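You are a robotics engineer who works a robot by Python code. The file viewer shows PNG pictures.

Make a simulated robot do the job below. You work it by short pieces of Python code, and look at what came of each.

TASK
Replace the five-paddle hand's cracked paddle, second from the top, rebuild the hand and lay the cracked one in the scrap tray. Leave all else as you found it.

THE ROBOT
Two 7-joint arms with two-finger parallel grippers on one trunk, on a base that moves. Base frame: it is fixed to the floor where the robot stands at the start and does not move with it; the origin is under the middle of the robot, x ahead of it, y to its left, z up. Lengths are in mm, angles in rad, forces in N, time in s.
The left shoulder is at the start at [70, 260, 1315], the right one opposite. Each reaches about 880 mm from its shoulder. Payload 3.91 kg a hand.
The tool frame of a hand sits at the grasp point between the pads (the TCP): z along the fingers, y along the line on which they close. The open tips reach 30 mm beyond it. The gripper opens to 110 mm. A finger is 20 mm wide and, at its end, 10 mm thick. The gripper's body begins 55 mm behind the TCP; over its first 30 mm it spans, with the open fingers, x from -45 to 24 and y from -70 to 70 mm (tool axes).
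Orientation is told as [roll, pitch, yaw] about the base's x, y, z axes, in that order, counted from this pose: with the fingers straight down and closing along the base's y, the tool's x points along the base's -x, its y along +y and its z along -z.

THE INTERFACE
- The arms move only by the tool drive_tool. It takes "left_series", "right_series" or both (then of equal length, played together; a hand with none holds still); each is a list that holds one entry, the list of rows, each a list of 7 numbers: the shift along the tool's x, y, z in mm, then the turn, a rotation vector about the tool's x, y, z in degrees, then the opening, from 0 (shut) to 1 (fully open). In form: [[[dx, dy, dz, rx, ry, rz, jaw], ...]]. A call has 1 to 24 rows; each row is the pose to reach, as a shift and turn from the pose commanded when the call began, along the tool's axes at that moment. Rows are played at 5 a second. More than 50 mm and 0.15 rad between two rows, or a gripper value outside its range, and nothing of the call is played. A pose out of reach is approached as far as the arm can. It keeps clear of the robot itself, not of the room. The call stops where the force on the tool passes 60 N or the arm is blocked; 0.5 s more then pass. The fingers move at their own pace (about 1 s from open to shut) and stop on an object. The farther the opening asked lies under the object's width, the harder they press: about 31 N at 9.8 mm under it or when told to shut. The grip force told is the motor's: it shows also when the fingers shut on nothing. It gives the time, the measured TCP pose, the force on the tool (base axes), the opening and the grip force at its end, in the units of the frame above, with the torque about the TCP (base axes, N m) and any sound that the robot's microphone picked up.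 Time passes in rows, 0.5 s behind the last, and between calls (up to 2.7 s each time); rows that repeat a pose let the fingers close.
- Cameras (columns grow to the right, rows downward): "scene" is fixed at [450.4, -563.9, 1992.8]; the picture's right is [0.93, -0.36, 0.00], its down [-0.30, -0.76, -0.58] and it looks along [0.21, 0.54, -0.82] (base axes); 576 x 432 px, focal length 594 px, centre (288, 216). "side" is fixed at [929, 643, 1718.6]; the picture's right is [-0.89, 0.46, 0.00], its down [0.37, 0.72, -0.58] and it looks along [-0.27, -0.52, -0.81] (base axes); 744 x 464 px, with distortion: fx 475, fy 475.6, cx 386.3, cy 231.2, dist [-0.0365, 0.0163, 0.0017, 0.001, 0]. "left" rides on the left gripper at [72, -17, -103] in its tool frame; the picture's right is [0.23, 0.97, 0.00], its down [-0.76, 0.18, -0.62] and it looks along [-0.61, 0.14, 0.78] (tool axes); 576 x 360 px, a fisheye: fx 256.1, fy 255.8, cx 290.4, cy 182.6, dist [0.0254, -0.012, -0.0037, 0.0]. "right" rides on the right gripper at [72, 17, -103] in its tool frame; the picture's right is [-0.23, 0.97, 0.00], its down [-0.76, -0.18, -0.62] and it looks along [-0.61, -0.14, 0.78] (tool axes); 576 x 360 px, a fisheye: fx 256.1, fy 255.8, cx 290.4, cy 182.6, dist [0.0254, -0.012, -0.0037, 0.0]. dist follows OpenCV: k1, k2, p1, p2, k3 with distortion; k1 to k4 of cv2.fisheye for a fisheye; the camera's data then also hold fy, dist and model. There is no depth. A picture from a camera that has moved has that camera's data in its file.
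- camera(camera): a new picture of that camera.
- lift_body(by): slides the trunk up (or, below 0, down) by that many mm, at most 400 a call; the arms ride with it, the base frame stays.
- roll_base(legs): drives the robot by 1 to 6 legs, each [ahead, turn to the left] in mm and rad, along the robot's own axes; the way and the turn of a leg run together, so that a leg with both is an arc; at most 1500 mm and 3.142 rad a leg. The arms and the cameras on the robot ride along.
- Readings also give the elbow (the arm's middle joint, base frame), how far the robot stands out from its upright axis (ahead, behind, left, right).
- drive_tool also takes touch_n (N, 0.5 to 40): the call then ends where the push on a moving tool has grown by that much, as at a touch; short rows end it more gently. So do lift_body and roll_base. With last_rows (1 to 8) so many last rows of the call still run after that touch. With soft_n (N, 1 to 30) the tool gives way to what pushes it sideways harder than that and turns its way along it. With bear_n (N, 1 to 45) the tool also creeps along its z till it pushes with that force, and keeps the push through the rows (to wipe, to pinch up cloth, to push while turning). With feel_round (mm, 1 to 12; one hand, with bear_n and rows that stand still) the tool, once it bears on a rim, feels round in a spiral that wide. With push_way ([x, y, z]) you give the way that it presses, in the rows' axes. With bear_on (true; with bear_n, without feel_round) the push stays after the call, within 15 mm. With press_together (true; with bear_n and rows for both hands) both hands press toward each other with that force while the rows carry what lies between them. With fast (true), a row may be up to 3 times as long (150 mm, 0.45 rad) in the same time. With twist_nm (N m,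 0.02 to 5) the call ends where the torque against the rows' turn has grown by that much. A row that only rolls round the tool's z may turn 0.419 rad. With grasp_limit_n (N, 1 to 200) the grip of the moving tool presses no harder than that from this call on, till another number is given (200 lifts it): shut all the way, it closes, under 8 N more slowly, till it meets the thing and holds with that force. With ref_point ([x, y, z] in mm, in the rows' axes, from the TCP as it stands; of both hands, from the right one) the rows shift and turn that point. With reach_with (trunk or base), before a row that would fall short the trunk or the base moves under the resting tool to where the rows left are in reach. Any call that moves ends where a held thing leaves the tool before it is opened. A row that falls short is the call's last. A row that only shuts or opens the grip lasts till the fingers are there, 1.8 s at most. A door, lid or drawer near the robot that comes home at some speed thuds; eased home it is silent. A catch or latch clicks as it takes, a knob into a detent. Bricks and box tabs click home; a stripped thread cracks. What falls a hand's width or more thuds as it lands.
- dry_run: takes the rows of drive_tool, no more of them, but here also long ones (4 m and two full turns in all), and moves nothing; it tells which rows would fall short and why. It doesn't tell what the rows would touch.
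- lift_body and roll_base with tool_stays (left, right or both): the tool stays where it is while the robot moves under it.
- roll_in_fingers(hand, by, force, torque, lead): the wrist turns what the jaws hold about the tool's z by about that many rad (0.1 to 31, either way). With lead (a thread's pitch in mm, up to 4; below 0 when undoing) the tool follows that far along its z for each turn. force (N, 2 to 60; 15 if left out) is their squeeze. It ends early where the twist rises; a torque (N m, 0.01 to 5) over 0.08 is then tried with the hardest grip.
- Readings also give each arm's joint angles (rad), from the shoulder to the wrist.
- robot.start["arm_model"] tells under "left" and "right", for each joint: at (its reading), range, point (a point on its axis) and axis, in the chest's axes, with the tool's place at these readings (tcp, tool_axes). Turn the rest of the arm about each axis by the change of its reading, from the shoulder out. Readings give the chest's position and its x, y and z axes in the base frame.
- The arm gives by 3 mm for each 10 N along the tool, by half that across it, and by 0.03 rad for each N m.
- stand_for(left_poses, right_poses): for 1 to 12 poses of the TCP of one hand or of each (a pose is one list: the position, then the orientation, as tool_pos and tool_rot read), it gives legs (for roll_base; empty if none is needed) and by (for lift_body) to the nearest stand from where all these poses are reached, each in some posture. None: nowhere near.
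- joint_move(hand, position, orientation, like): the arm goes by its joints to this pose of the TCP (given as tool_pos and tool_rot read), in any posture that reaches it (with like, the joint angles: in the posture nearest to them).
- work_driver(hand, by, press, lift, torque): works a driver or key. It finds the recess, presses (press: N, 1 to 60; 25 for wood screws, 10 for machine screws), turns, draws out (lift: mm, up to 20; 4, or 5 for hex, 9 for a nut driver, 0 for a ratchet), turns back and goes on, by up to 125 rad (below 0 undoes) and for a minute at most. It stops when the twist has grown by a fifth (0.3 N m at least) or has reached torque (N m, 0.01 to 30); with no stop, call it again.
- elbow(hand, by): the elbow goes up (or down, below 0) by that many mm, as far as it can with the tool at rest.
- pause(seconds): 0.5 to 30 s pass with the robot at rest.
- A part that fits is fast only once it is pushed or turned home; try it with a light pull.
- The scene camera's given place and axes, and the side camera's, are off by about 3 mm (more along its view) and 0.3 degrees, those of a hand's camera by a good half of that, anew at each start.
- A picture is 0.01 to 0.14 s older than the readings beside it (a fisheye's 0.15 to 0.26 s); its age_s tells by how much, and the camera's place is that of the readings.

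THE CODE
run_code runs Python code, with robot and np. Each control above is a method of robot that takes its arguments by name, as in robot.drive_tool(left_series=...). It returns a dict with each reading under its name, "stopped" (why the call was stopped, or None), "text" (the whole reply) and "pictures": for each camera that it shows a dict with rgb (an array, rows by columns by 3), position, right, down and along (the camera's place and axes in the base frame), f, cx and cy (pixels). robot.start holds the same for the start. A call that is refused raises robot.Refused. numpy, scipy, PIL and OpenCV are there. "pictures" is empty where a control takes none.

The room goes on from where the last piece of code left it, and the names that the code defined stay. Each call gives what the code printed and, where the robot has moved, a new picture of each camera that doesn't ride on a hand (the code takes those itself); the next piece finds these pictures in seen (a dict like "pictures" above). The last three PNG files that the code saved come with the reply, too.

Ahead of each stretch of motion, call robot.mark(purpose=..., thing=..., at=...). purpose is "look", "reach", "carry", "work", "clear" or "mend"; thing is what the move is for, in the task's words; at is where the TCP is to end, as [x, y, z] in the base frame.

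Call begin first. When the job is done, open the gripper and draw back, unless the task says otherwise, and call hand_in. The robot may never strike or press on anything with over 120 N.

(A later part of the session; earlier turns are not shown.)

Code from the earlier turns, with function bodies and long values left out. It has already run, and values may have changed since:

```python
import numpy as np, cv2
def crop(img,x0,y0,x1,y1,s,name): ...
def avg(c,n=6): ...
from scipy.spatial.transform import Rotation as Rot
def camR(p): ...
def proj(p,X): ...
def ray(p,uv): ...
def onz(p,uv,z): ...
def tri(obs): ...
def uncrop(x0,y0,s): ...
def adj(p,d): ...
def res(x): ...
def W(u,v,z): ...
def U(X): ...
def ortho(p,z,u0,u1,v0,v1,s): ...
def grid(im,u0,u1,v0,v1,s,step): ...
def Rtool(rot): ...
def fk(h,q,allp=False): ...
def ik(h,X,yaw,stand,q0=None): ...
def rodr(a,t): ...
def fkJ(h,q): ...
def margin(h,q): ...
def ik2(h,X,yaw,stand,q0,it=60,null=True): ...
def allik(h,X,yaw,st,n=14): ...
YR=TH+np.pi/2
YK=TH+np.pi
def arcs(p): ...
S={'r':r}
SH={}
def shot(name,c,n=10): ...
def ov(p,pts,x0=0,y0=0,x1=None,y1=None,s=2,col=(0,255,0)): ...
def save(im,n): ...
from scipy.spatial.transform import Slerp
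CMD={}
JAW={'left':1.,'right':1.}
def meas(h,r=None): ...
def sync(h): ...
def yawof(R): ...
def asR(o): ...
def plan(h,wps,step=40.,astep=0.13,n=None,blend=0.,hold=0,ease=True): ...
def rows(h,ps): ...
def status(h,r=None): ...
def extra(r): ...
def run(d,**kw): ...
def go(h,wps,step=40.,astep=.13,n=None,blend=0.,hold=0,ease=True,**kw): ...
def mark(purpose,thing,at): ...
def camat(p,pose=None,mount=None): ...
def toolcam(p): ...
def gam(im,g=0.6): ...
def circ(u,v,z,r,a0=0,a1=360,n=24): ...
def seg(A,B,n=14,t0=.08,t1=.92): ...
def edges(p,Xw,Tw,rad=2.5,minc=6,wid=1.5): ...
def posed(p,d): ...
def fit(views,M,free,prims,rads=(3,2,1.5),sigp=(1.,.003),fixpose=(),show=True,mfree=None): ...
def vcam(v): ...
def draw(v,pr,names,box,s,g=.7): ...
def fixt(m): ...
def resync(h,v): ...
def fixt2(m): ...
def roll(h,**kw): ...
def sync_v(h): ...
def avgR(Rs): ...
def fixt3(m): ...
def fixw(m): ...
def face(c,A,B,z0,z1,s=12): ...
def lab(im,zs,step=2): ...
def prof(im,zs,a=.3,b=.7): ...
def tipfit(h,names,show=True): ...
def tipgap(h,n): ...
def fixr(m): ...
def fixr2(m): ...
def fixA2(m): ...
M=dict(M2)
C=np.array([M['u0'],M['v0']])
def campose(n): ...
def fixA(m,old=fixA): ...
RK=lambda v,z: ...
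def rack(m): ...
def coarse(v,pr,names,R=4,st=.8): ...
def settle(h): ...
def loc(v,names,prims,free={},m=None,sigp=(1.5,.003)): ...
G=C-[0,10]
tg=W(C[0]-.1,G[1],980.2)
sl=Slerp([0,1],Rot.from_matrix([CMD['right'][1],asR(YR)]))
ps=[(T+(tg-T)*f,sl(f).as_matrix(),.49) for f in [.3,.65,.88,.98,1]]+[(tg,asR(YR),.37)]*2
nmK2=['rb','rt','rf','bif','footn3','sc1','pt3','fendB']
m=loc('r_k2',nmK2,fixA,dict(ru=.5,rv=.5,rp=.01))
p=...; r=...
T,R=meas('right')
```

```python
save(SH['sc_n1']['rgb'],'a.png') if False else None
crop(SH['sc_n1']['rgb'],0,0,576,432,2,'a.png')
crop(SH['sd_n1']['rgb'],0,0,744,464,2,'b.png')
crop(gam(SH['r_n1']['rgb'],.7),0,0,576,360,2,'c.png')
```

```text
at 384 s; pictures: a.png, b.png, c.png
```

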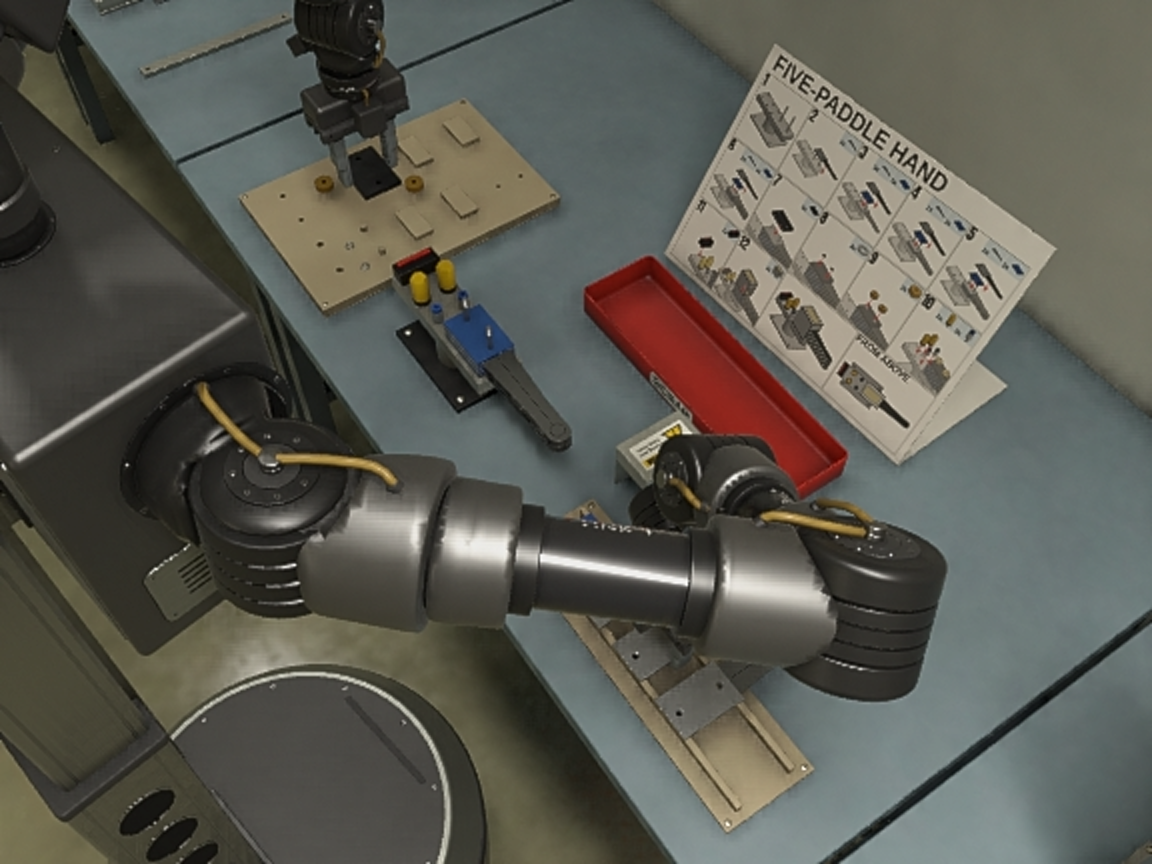

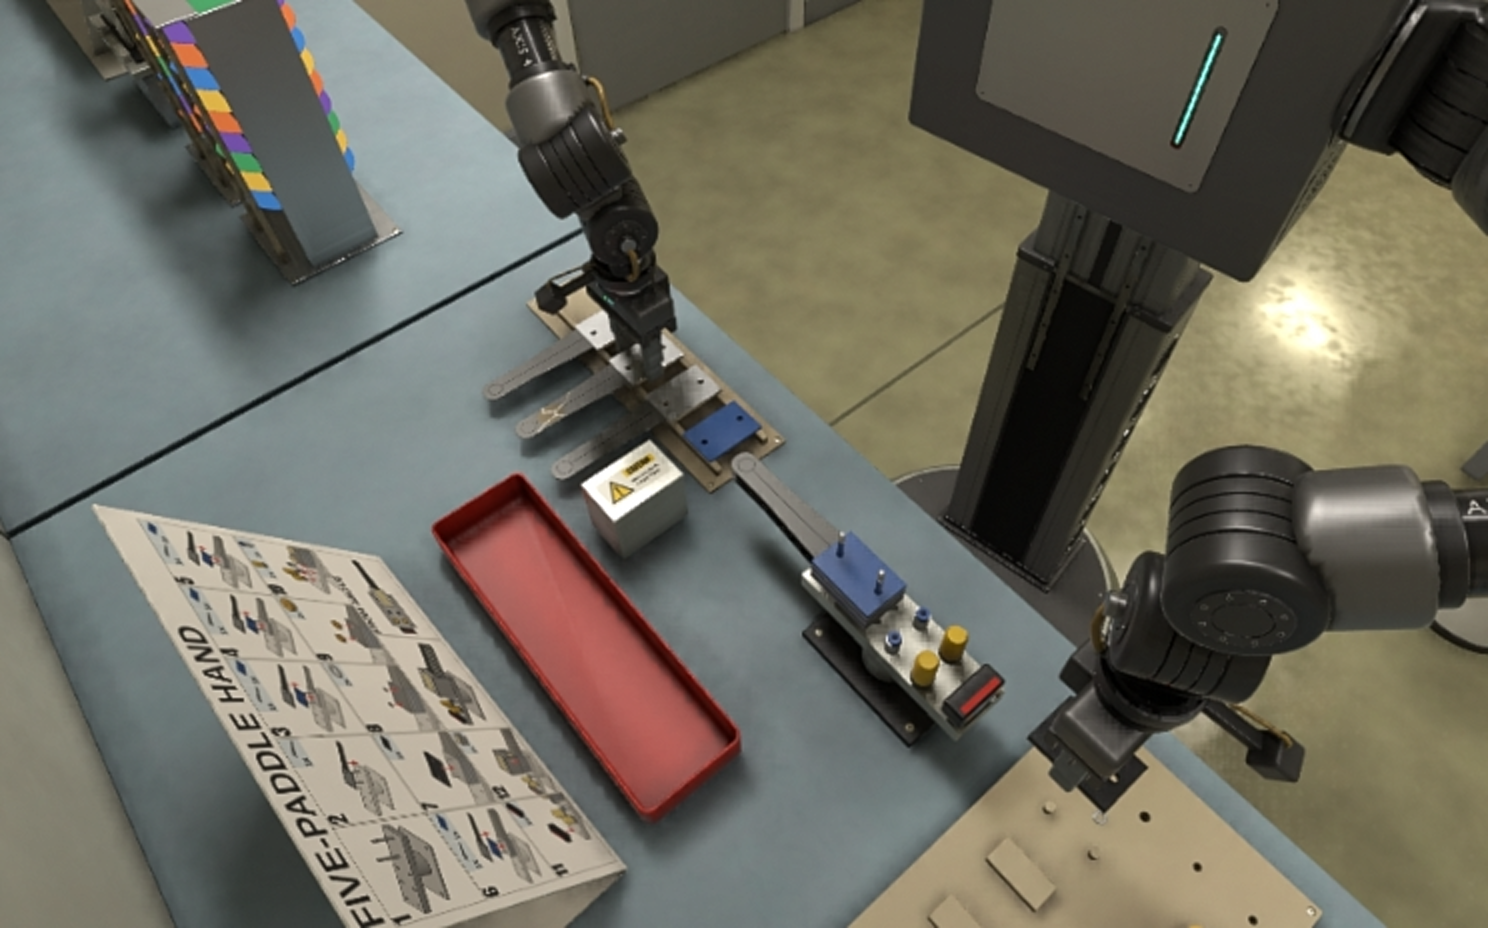

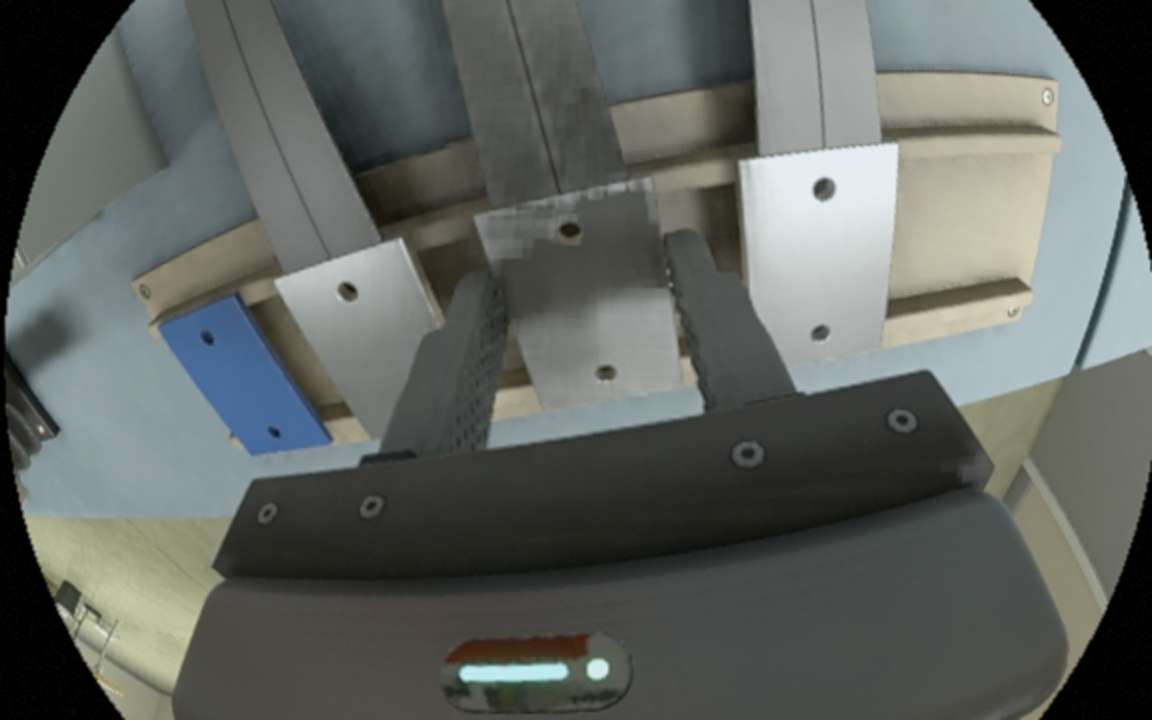

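```python
def plate(m,k=''):
    u,v,z,a=m['pu'+k],m['pv_'+k],m['pz_'+k],m['pa'+k]   # a: direction of blade
    c,s=np.cos(a),np.sin(a); f=lambda x,y:(u+c*x-s*y,v+s*x+c*y,z)
    A,B=m.get('pA',37.2),m.get('pB',24.75); o={}
    o['h1'+k]=circ(*f(25.4,0),m['phr'],0,360,20); o['h2'+k]=circ(*f(-25.4,0),m['phr'],0,360,20)
    o['e1'+k]=seg(f(A,-B),f(A,B),16); o['e2'+k]=seg(f(-A,-B),f(-A,B),16)
    o['sl'+k]=seg(f(-A,B),f(A,B),20); o['sr'+k]=seg(f(-A,-B),f(A,-B),20)
    o['sla'+k]=seg(f(22,B),f(A,B),6); o['sra'+k]=seg(f(22,-B),f(A,-B),6)
    return o
v='r_n1'; SH[v]['d']=np.zeros(6); SH[v]['pose']=meas('right',SH[v]['read'])
c=vcam(v)
for nm_,px in dict(ck1=(569,231),ck2=(605,373),sp1=(824,188),sp2=(820,333),tp1=(347,291),s1=(208,338),s2=(275,433)).items():
    print(nm_,U(onz(c,((px[0]+.5)/2-.5,(px[1]+.5)/2-.5),874.2)))
```

```text
ck1 [ 702.81 -262.71  874.2 ]
ck2 [ 651.55 -262.13  874.2 ]
sp1 [ 702.35 -335.27  874.2 ]
sp2 [ 651.71 -335.14  874.2 ]
tp1 [ 701.78 -191.33  874.2 ]
s1 [ 700.9  -123.23  874.2 ]
s2 [ 650.61 -122.86  874.2 ]
at 384 s; pictures: none, as the robot has not moved
```

```python
def pfit(v,u,vv,z,a,names,free=None,show=True,phr=3.4):
    if 'd' not in SH[v]: SH[v]['d']=np.zeros(6)
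    m=dict(pu=u,pv_=vv,pz_=z,pa=a,phr=phr)
    return fit({v:names},m,free or dict(pu=3,pv_=3,pz_=2,pa=.05,phr=.4),plate,rads=(3,2,1.5,1.5),fixpose=(v,),show=show)
mk=pfit('r_n1',677.2,-262.4,874.2,0,['h1','h2','e1','e2','sla','sra'])
ms=pfit('r_n1',677.0,-335.2,874.2,0,['h1','h2','e1','sl','sr'])
mt=pfit('r_n1',676.4,-191.3,874.2,0,['h1','e1','sl','sra'])
pr={}
for k,m in dict(a=mk,b=ms,c=mt).items():
    for n,x in plate(m).items(): pr[n+k]=x
save(draw('r_n1',pr,list(pr),(120,50,470,230),4),'a.png')
```

```text
r_n1 tool [ 685.11 -262.24  900.4 ] rot [0.002, 0.002, -3.1445] d [0. 0. 0.] h1:16/0.51 h2:20/0.33 e1:16/0.18 e2:11/0.58 sla:6/0.12 sra:6/0.81
{'pu': 676.196, 'pv_': -262.506, 'pz_': 873.422, 'pa': -0.009, 'phr': 3.317}
r_n1 tool [ 685.11 -262.24  900.4 ] rot [0.002, 0.002, -3.1445] d [0. 0. 0.] h1:20/0.16 h2:20/0.53 e1:16/0.11 sl:13/0.28 sr:20/0.33
{'pu': 675.44, 'pv_': -336.394, 'pz_': 871.429, 'pa': 0.001, 'phr': 3.446}
r_n1 tool [ 685.11 -262.24  900.4 ] rot [0.002, 0.002, -3.1445] d [0. 0. 0.] h1:20/0.18 e1:16/0.15 sl:20/0.24 sra:6/0.07
{'pu': 675.825, 'pv_': -190.916, 'pz_': 873.534, 'pa': -0.003, 'phr': 3.279}
at 384 s; pictures: a.png
```

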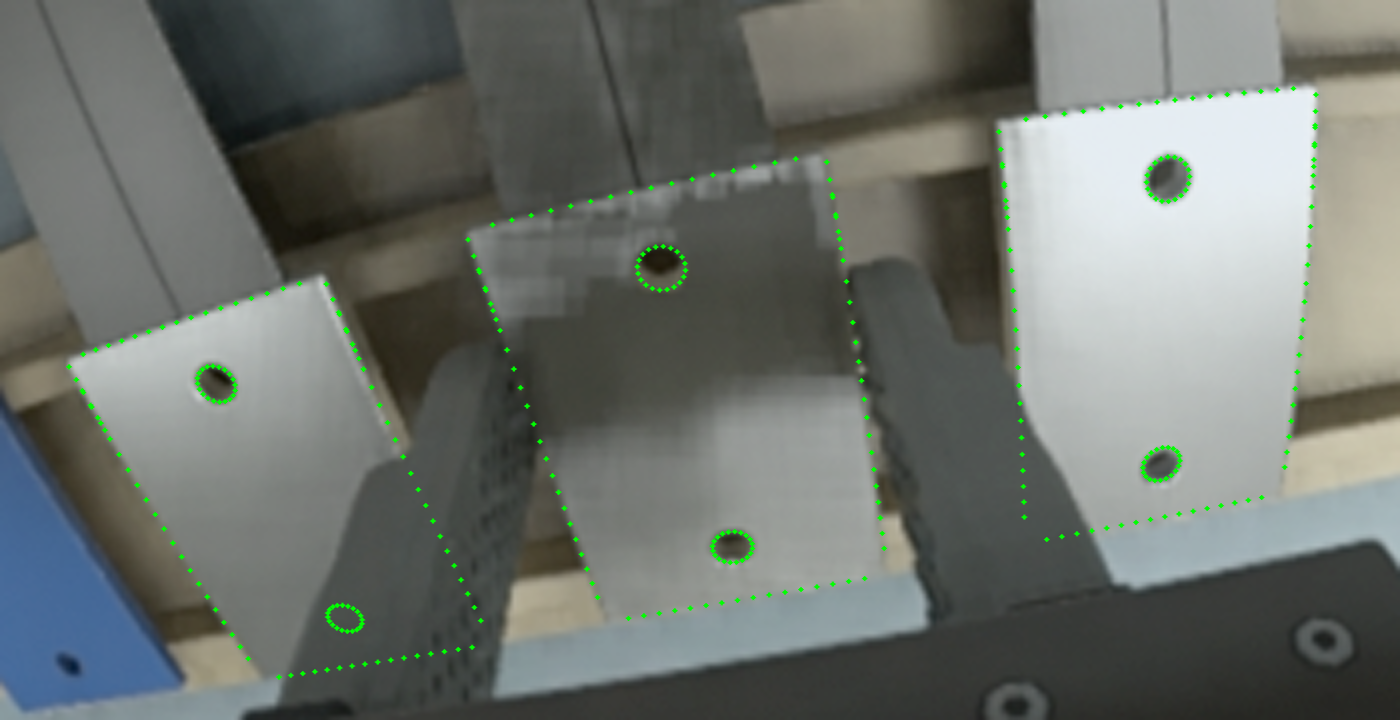

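```python
ms=pfit('r_n1',676.3,-335.2,873.4,0,['h1','h2','e1','sr'],free=dict(pu=3,pv_=3,pa=.05,phr=.4))
T,R=meas('right'); CMD['right']=(T,R); CK_rest=T.copy()
mark('clear','cracked paddle',W(685.1,-262.2,918))
go('right',[(T,YK,.51)],n=1,hold=1)
tg=W(ms['pu']+9.3,ms['pv_']+.2,900)
mark('reach','spare paddle',tg)
u=U(tg)
go('right',[(W(685.1,-262.2,924),YK,.51,10),(W(u[0],u[1],924),YK,.51,22),(W(u[0],u[1],906),YK,.51,7),(tg,YK,.51,3)],blend=.6,hold=1)
shot('r_n2','right',4)
crop(gam(SH['r_n2']['rgb'],.7),120,30,470,230,4,'a.png')
```

```text
r_n1 tool [ 685.11 -262.24  900.4 ] rot [0.002, 0.002, -3.1445] d [0. 0. 0.] h1:20/0.29 h2:20/0.57 e1:16/0.23 sr:20/0.53
{'pu': 676.206, 'pv_': -335.367, 'pa': -0.002, 'phr': 3.383}
right t 384.2 uvz [ 685.26 -261.14  901.1 ] rot [-0.003, -0.009, -3.134] cmd [ 685.11 -262.24  900.4 ] F [-0.39  0.09 -0.6 ] T [0.03 0.01 0.  ] w 56.2 g 0.0 q [ 1.46  0.94 -2.15  2.09 -0.99 -0.37 -0.35] stop: None
   > right joints allow a turn about the tool's z of: [3.316, -2.618]
right t 387.2 uvz [ 686.35 -335.13  899.3 ] rot [-0.004, -0.006, -3.135] cmd [ 685.51 -335.17  900.  ] F [-0.04  0.73 -0.6 ] T [ 0.02 -0.01  0.01] w 56.2 g 0.1 q [ 1.45  1.15 -2.12  2.04 -0.99 -0.32 -0.61] stop: None
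   > right joints allow a turn about the tool's z of: [3.665, -2.443]
at 387 s; pictures: scene, side, a.png
```

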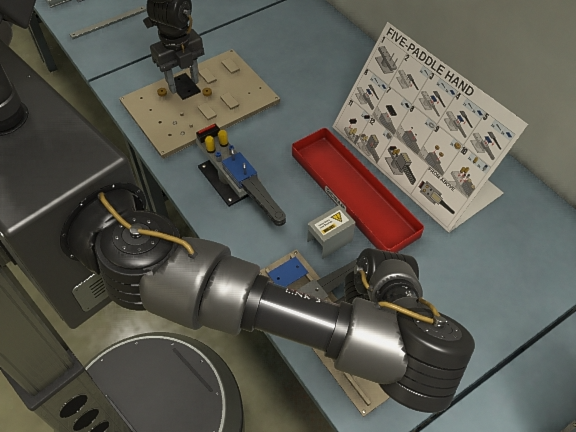

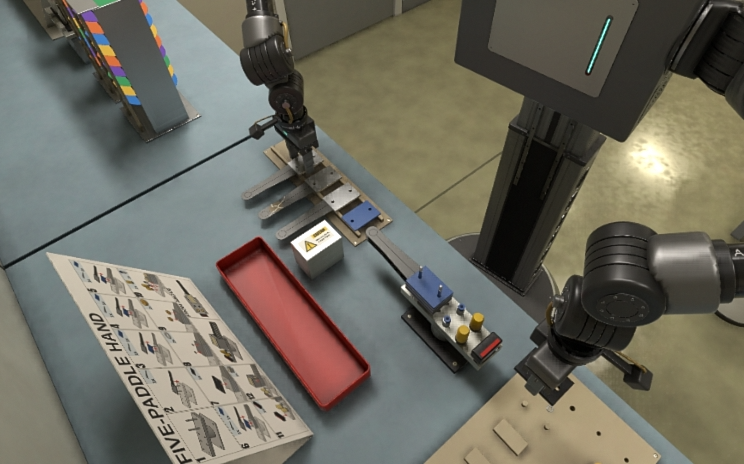

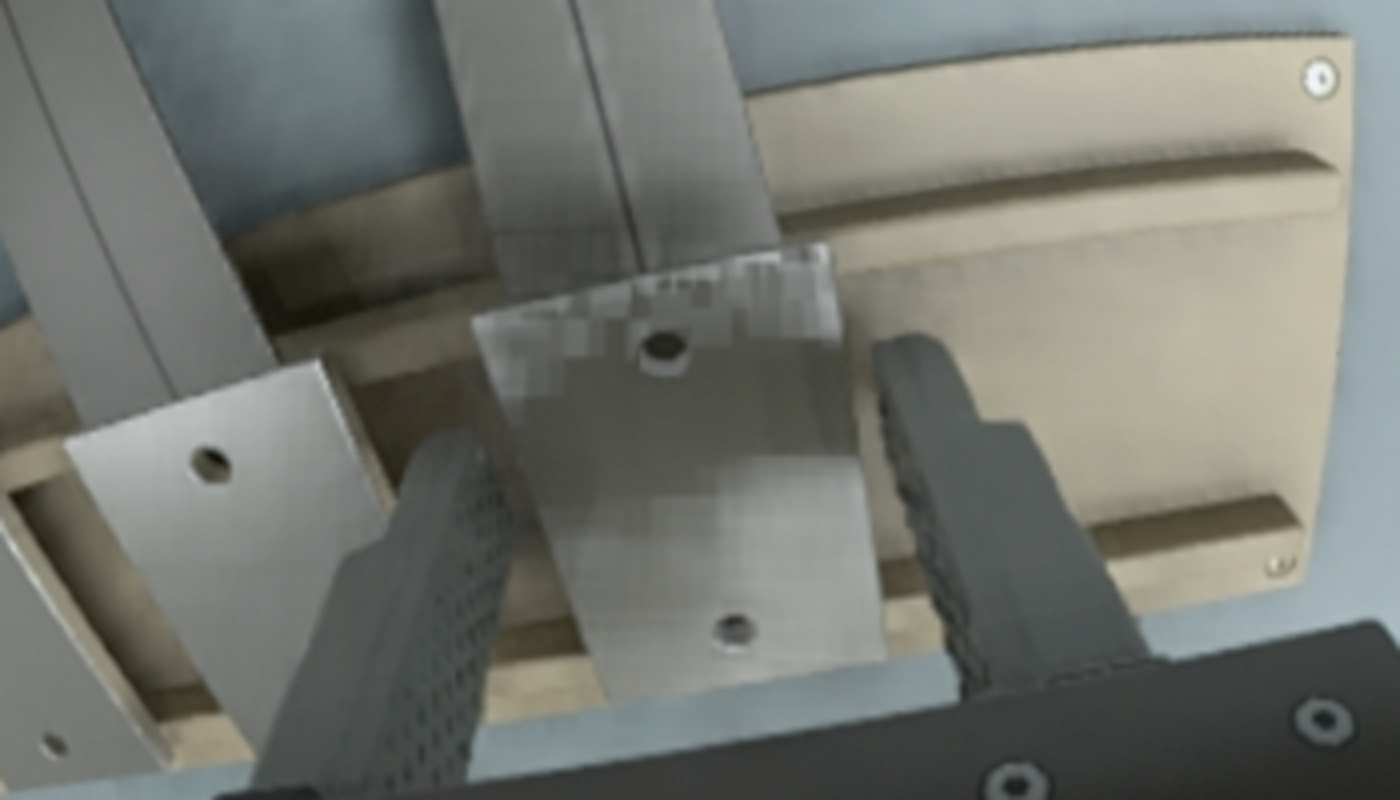

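```python
T=CMD['right'][0].copy()
go('right',[(T,YK,.37)],n=1,hold=1)
shot('r_n3','right',4)
u=U(T)
mark('carry','spare paddle',W(G[0],G[1],980.3))
go('right',[(W(u[0],u[1],915),YK,.37,8),(W(u[0],u[1]+5,985),YK,.37,30),(W(700,-50,1035),YR+.9,.37,40),(W(714,118,1036),YR,.37,36),(W(G[0],G[1],1026),YR,.37,10),(W(G[0],G[1],1019),YR,.37,5)],blend=.8,hold=1,astep=.13)
shot('r_n4','right',6); shot('sd_n4','side',4)
crop(gam(SH['r_n4']['rgb'],.7),120,0,470,230,4,'a.png')
crop(gam(SH['r_k3']['rgb'],.7),120,0,470,230,4,'b.png')
```

```text
right t 388.0 uvz [ 686.57 -335.08  899.1 ] rot [-0.003, -0.006, -3.135] cmd [ 685.51 -335.17  900.  ] F [ 0.79 -0.59  0.1 ] T [-0.03  0.03  0.01] w 49.4 g 28.1 q [ 1.45  1.15 -2.12  2.03 -0.99 -0.32 -0.61] stop: None
   > left_mean force: [0.01, 0.17, -1.12]
   > right_mean force: [-0.04, -0.12, 0.26]
   > right joints allow a turn about the tool's z of: [3.665, -2.443]
right t 393.1 uvz [ 712.45  130.85 1020.  ] rot [0.003, -0.007, 1.58] cmd [ 714.67  129.61 1019.  ] F [-0.45 -1.03 -2.4 ] T [0.03 0.   0.02] w 49.4 g 28.4 q [ 1.7  -0.09 -1.96  1.64 -1.16  0.1   1.88] stop: None
   > right joints allow a turn about the tool's z of: [1.222, -5.061]
at 393 s; pictures: scene, side, a.png, b.png
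```

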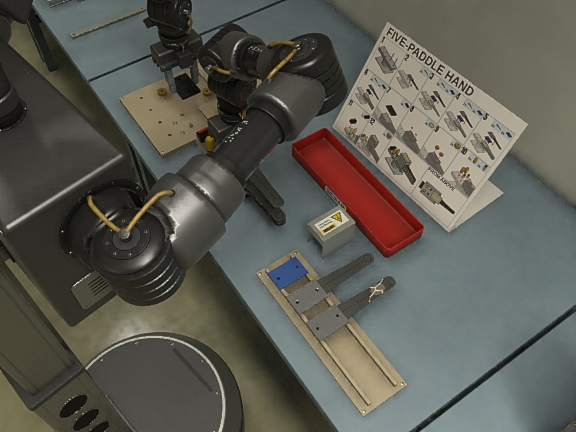

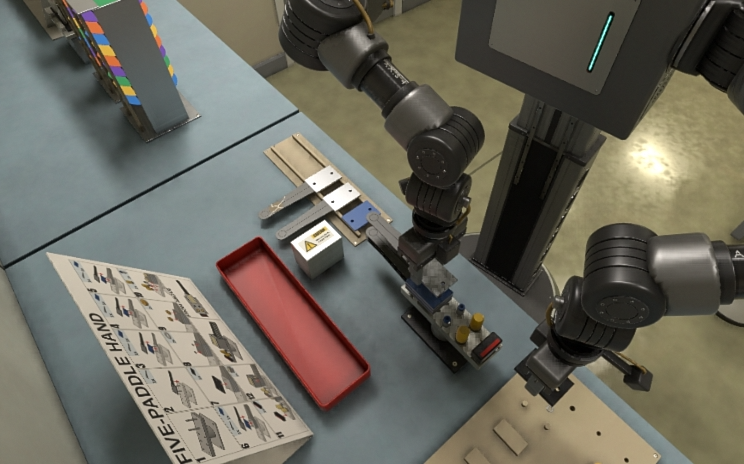

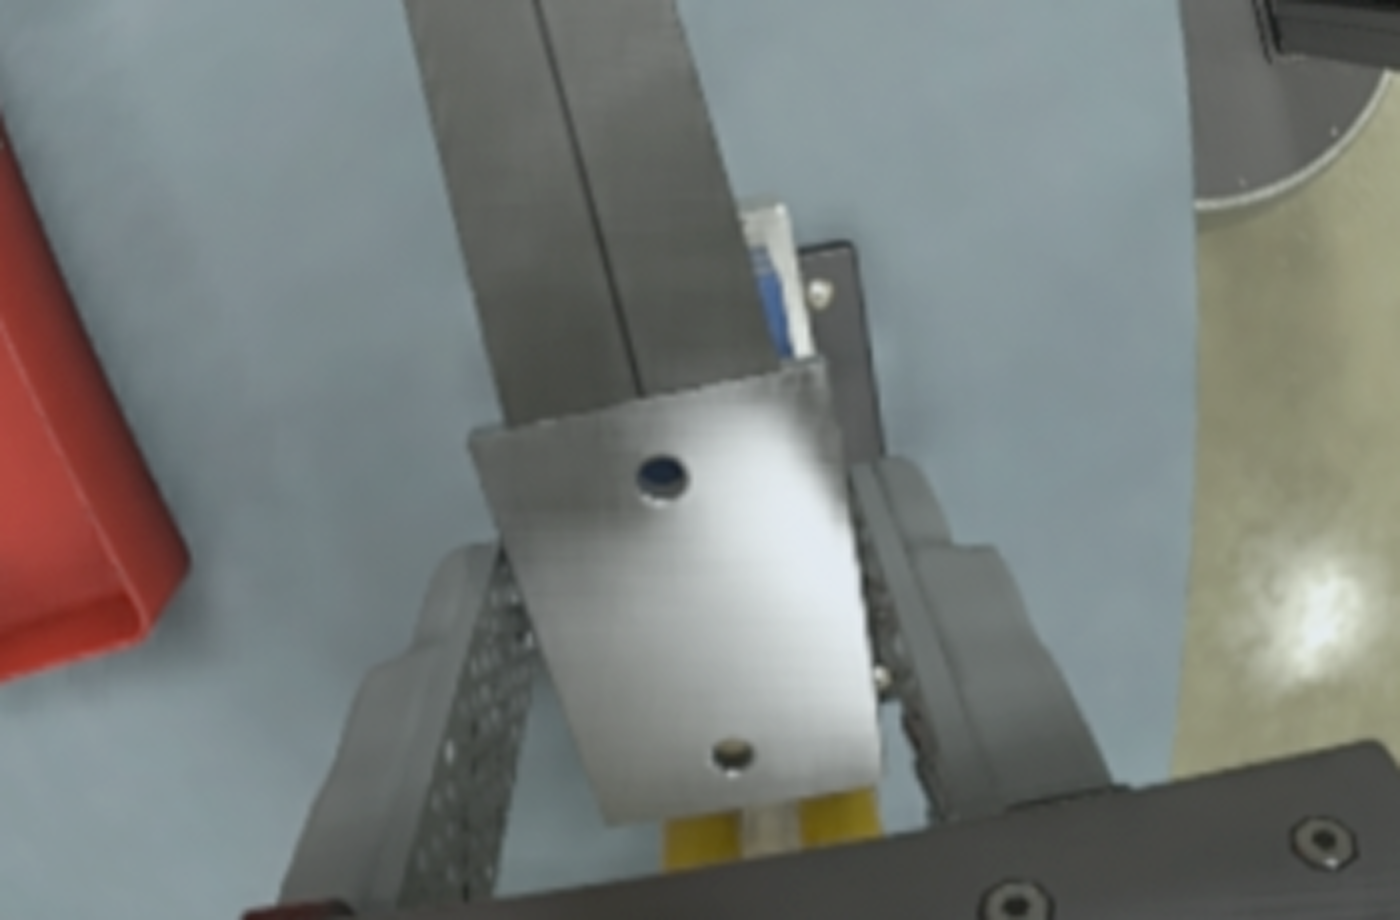

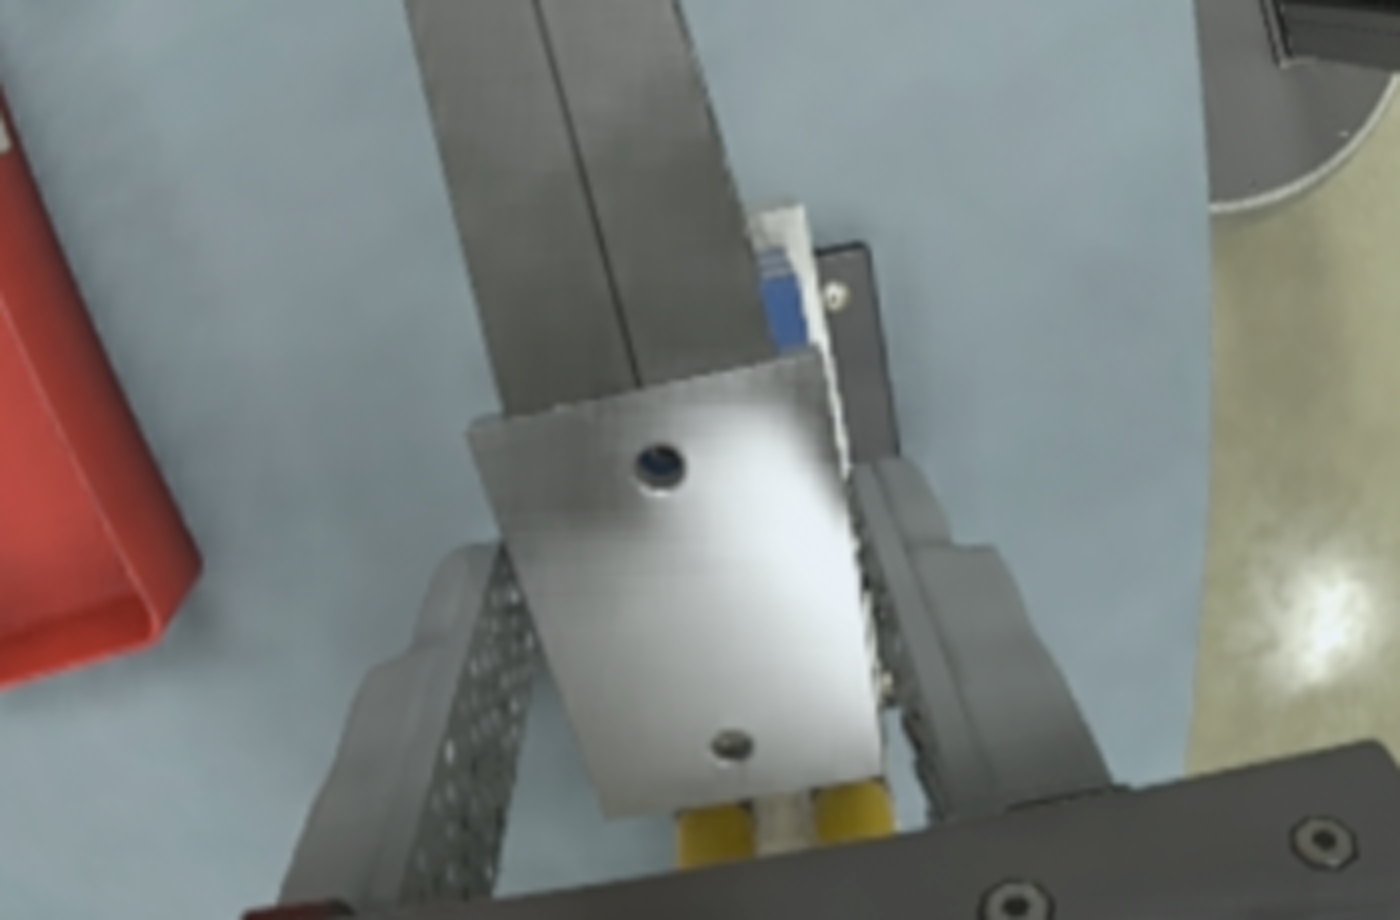

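```python
nmH=['footn3','sc1','sc2','pt3','fendB','pn3']
def held(v,z0=-26.,y0=10.,names=['h1','h2','e1','e2','sla','sra'],free=None):
    T,R=SH[v]['pose']; t=U(T); a=yawof(R)-YK
    m=pfit(v,t[0]-y0*np.cos(a),t[1]-y0*np.sin(a),t[2]+z0,a,names,free=free,show=True)
    print('   plate centre - C',np.round([m['pu']-C[0],m['pv_']-C[1]],2),'top z',round(m['pz_'],1),'yaw err',round((m['pa']+np.pi/2+np.pi)%(2*np.pi)-np.pi,4),'in tool',np.round(R.T@(W(m['pu'],m['pv_'],m['pz_'])-T),2))
    return m
ims=[]
for v in ['r_k3','r_p4','r_n4']:
    loc(v,nmH,fixA)
    m=held(v)
    pr=fixA(M); pr.update(plate(m))
    ims.append(draw(v,pr,nmH+['h1','h2','e1','e2','sla','sra'],(220,30,360,220),4))
save(np.hstack(ims),'a.png')
for v in ['r_k2','r_p3']:
    print(v,U(SH[v]['pose'][0]) if 'pose' in SH[v] else None)
```

```text
r_k3 tool [ 716.03  130.65 1018.7 ] rot [0.0012, 0.0012, 1.5764] d [ 0.22  0.79 -0.1 ] footn3:14/0.15 sc1:14/0.46 sc2:7/0.83 pt3:5/0.12 fendB:6/0.10 pn3:8/0.27
r_k3 tool [ 716.03  130.65 1018.7 ] rot [0.0012, 0.0012, 1.5764] d [ 0.22  0.79 -0.1 ] h1:20/0.20 h2:20/0.26 e1:15/0.22 e2:15/0.19 sla:6/0.11 sra:6/0.53
{'pu': 715.737, 'pv_': 139.378, 'pz_': 991.79, 'pa': -1.568, 'phr': 3.345}
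   plate centre - C [ 1.06 -0.23] top z 991.8 yaw err 0.0031 in tool [-8.77  0.21 26.9 ]
r_p4 tool [ 714.28  129.53 1021.26] rot [0.0026, -0.0001, 1.577] d [0.5  1.36 0.46] footn3:14/0.15 sc1:16/0.51 sc2:14/0.46 pt3:6/0.19 fendB:6/0.08 pn3:14/0.51
r_p4 tool [ 714.28  129.53 1021.26] rot [0.0026, -0.0001, 1.577] d [0.5  1.36 0.46] h1:20/0.18 h2:20/0.19 e1:15/0.36 e2:15/0.23 sla:6/0.19 sra:6/0.82
{'pu': 713.84, 'pv_': 138.748, 'pz_': 996.087, 'pa': -1.566, 'phr': 3.39}
   plate centre - C [-0.83 -0.86] top z 996.1 yaw err 0.0048 in tool [-9.22  0.32 25.17]
r_n4 tool [ 712.73  130.38 1021.5 ] rot [0.0023, -0.0049, 1.5792] d [ 0.28 -0.47  1.5 ] footn3:14/0.12 sc1:14/0.35 sc2:16/0.60 pt3:5/0.20 fendB:6/0.14 pn3:3/0.15
r_n4 tool [ 712.73  130.38 1021.5 ] rot [0.0023, -0.0049, 1.5792] d [ 0.28 -0.47  1.5 ] h1:20/0.24 h2:20/0.15 e1:14/0.25 e2:15/0.17 sla:6/0.13 sra:6/0.66
{'pu': 712.375, 'pv_': 140.274, 'pz_': 995.852, 'pa': -1.57, 'phr': 3.331}
   plate centre - C [-2.3   0.67] top z 995.9 yaw err 0.001 in tool [-9.77  0.21 25.69]
r_k2 [714.63 130.71 981.03]
r_p3 [714.89 129.72 989.47]
at 393 s; pictures: a.png
```

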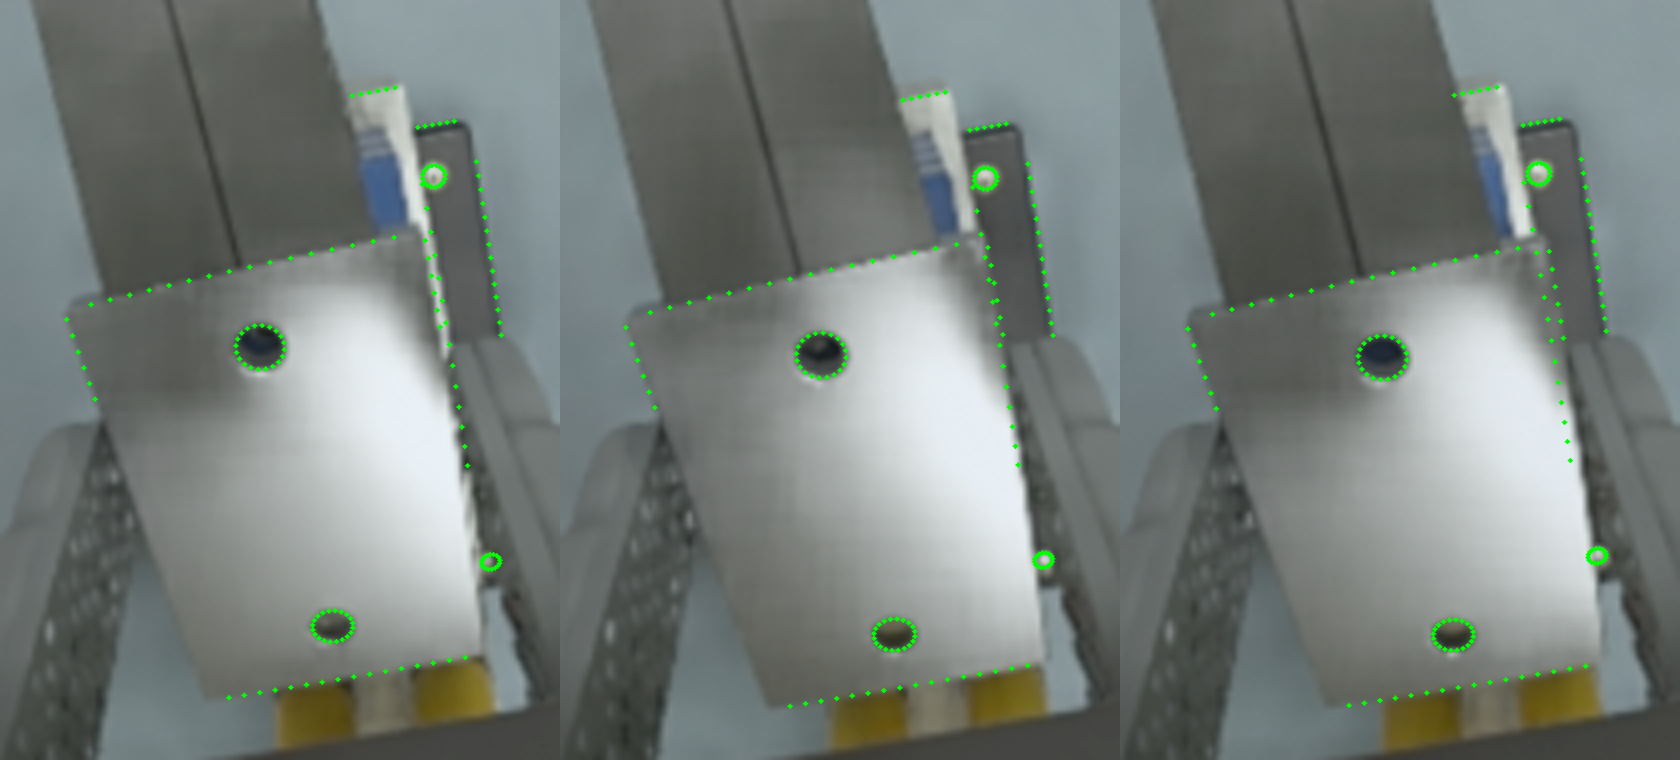

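```python
PC=np.array([714.5,139.25])
def lower(h,d,dz,jaw,yaw,pre=3.5,touch=6,fast=4.5):
    u=U(CMD[h][0]); x,y=u[0]+d[0],u[1]+d[1]
    ps=[(W(x,y,u[2]-pre*.4),asR(yaw),jaw),(W(x,y,u[2]-pre*.8),asR(yaw),jaw)]
    zs=[pre,pre+1.5,pre+3,pre+4.5,pre+6.5,pre+9]
    while zs[-1]<dz-7: zs.append(min(zs[-1]+fast,dz-7+.01))
    while zs[-1]<dz+2: zs.append(zs[-1]+1.8)
    ps+=[(W(x,y,u[2]-z),asR(yaw),jaw) for z in zs]
    r=run({h:ps},touch_n=touch)
    if r['stopped']:
        T,R=meas(h); t=U(T); CMD[h]=(W(x,y,t[2]),CMD[h][1])
    return r
r=lower('right',PC-[m['pu'],m['pv_']],40,.37,YR)
shot('r_n5','right',6); shot('sd_n5','side',4)
crop(gam(SH['r_n5']['rgb'],.7),120,0,470,230,4,'a.png')
```

```text
right t 395.8 uvz [ 716.02  130.32 1003.2 ] rot [0.005, -0.007, 1.58] cmd [716.8  128.58 976.99] F [-0.17  0.14 -2.7 ] T [ 0.03 -0.05  0.02] w 49.4 g 27.5 q [ 1.67 -0.09 -1.97  1.61 -1.15  0.08  1.86] stop: stopped in row 11 (right hand): the force on the tool changed by as much as was asked; the commanded pose now lies on the row's line, as far along as the tool got
   > right joints allow a turn about the tool's z of: [1.222, -5.061]
   > stopped in row 11 (right hand): the force on the tool changed by as much as was asked; the commanded pose now lies on the row's line, as far along as the tool got
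at 396 s; pictures: scene, side, a.png
```

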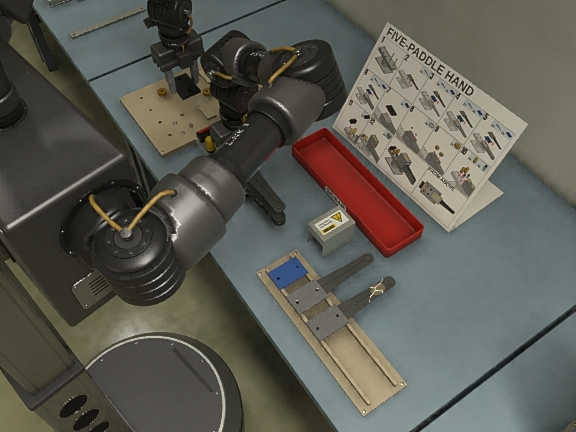

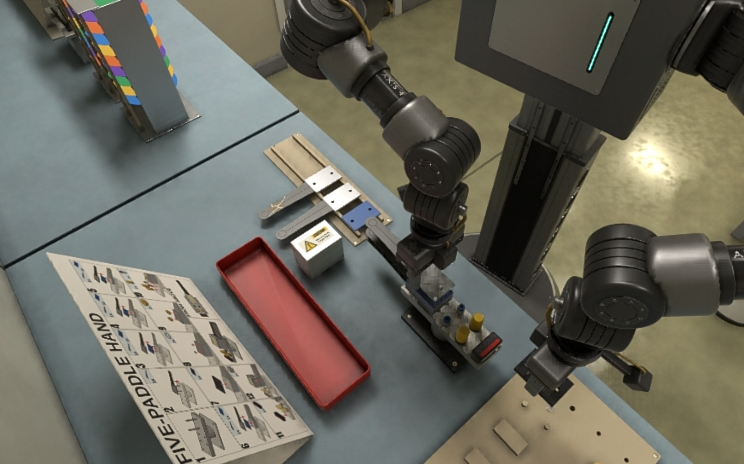

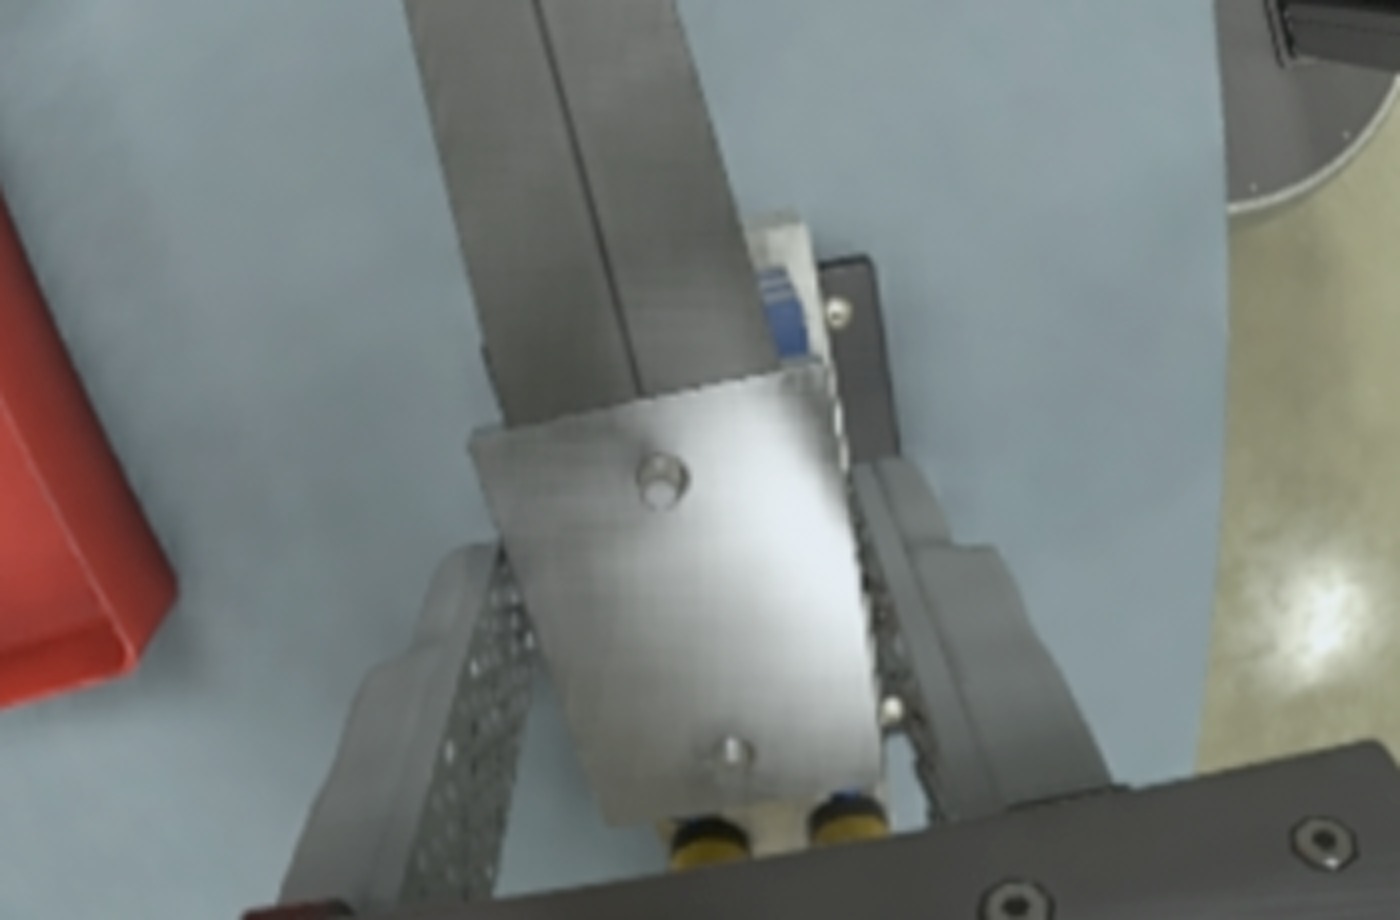

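```python
loc('r_n5',nmH,fixA); m=held('r_n5',names=['e1','e2','sla','sra'],z0=-25.7,free=dict(pu=3,pv_=3,pa=.05))
print(S['r']['text'])
pr=fixA(M); pr.update(plate(m))
save(draw('r_n5',pr,nmH+['e1','e2','sla','sra'],(220,30,360,220),6),'a.png')
```

```text
r_n5 tool [ 715.25  129.52 1004.9 ] rot [0.0055, -0.0043, 1.5798] d [-0.77 -0.81  1.7 ] footn3:13/0.37 sc1:15/0.54 sc2:16/0.52 pt3:6/0.25 fendB:6/0.10 pn3:8/0.50
r_n5 tool [ 715.25  129.52 1004.9 ] rot [0.0055, -0.0043, 1.5798] d [-0.77 -0.81  1.7 ] e1:15/0.27 e2:8/0.63 sla:6/0.19 sra:2/0.32
{'pu': 715.142, 'pv_': 139.518, 'pa': -1.572}
   plate centre - C [ 0.47 -0.09] top z 979.2 yaw err -0.0014 in tool [-9.89 -0.12 25.74]
t: 395.8
left_tool_pos: [609.8, 539.2, 1036.6]
left_tool_rot: [-0.004, 0.001, -1.343]
left_wrist_force: [-0.2, 0.9, -0.6]
left_ft_torque: [0.0, 0.01, -0.02]
left_grip_width: 49.3
left_grasp_force: 18.6
left_joint angles: [1.775, 0.628, -2.046, 1.859, -1.19, 0.061, 1.031]
left_elbow: [432.4, 662.8, 1391.7]
right_tool_pos: [667.6, 289.8, 1003.2]
right_tool_rot: [0.005, -0.007, 1.81]
right_wrist_force: [-0.2, 0.1, -2.7]
right_ft_torque: [0.04, -0.04, 0.02]
right_grip_width: 49.4
right_grasp_force: 27.5
right_joint angles: [1.667, -0.094, -1.974, 1.609, -1.148, 0.08, 1.861]
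right_elbow: [735.3, 80.1, 1360.7]
right joints allow a turn about the tool's z of: [1.222, -5.061]
trunk travel left (down, up): [-848.0, 92.0]
robot x, y, heading: [248.5, 89.3, 0.396]
stands out: [564.0, 284.0, 537.0, 323.0]
chest position: [252.9, 90.6, 1338.5]
chest axes: [[0.9219, 0.3874, -0.0007], [-0.3874, 0.9219, 0.0], [0.0006, 0.0002, 1.0]]
stopped in row 11 (right hand): the force on the tool changed by as much as was asked; the commanded pose now lies on the row's line, as far along as the tool got
at 396 s; pictures: a.png
```

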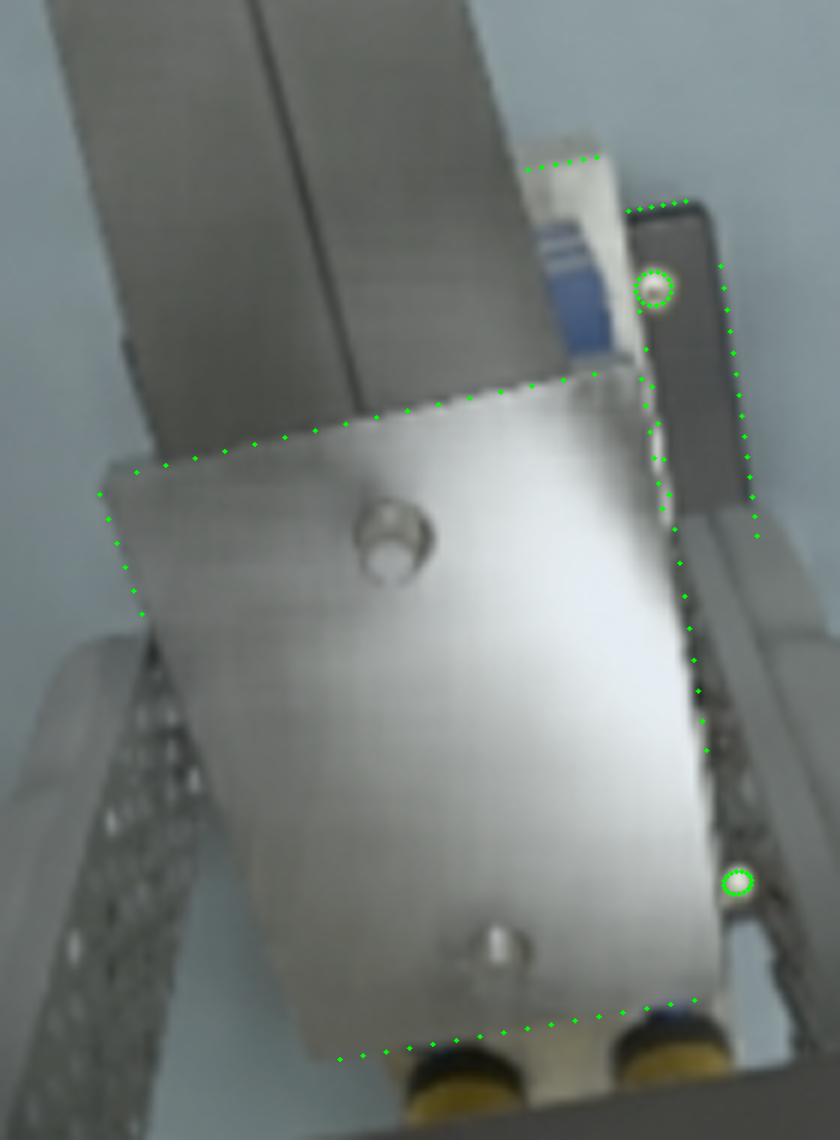

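```python
def slide(h,d,dz,jaw,yaw,touch=10,fast=4.5,slow=1.5,last=5):
    u=U(CMD[h][0]); x,y=u[0]+d[0],u[1]+d[1]
    zs=[1.5]
    while zs[-1]<dz-last: zs.append(min(zs[-1]+fast,dz-last+.01))
    while zs[-1]<dz+2.5: zs.append(zs[-1]+slow)
    ps=[(W(x,y,u[2]-z),asR(yaw),jaw) for z in zs]
    r=run({h:ps},touch_n=touch)
    if r['stopped']:
        T,R=meas(h); t=U(T); CMD[h]=(W(x,y,t[2]),CMD[h][1])
    return r
r=slide('right',(-.7,0),23.5,.37,YR)
shot('r_n6','right',6); shot('sd_n6','side',4)
crop(gam(SH['r_n6']['rgb'],.7),120,0,470,230,4,'a.png')
crop(gam(SH['r_k2']['rgb'],.7),120,0,470,230,4,'b.png')
```

```text
right t 397.0 uvz [ 715.73  130.39 1003.2 ] rot [0.002, -0.004, 1.581] cmd [716.1  128.58 977.19] F [ 0.35 -2.03 -0.2 ] T [-0.08 -0.03 -0.03] w 49.4 g 27.7 q [ 1.67 -0.09 -1.97  1.61 -1.15  0.08  1.86] stop: stopped in row 3 (right hand): the force on the tool changed by as much as was asked; the commanded pose now lies on the row's line, as far along as the tool got
   > right joints allow a turn about the tool's z of: [1.222, -5.061]
   > stopped in row 3 (right hand): the force on the tool changed by as much as was asked; the commanded pose now lies on the row's line, as far along as the tool got
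at 397 s; pictures: scene, side, a.png, b.png
```

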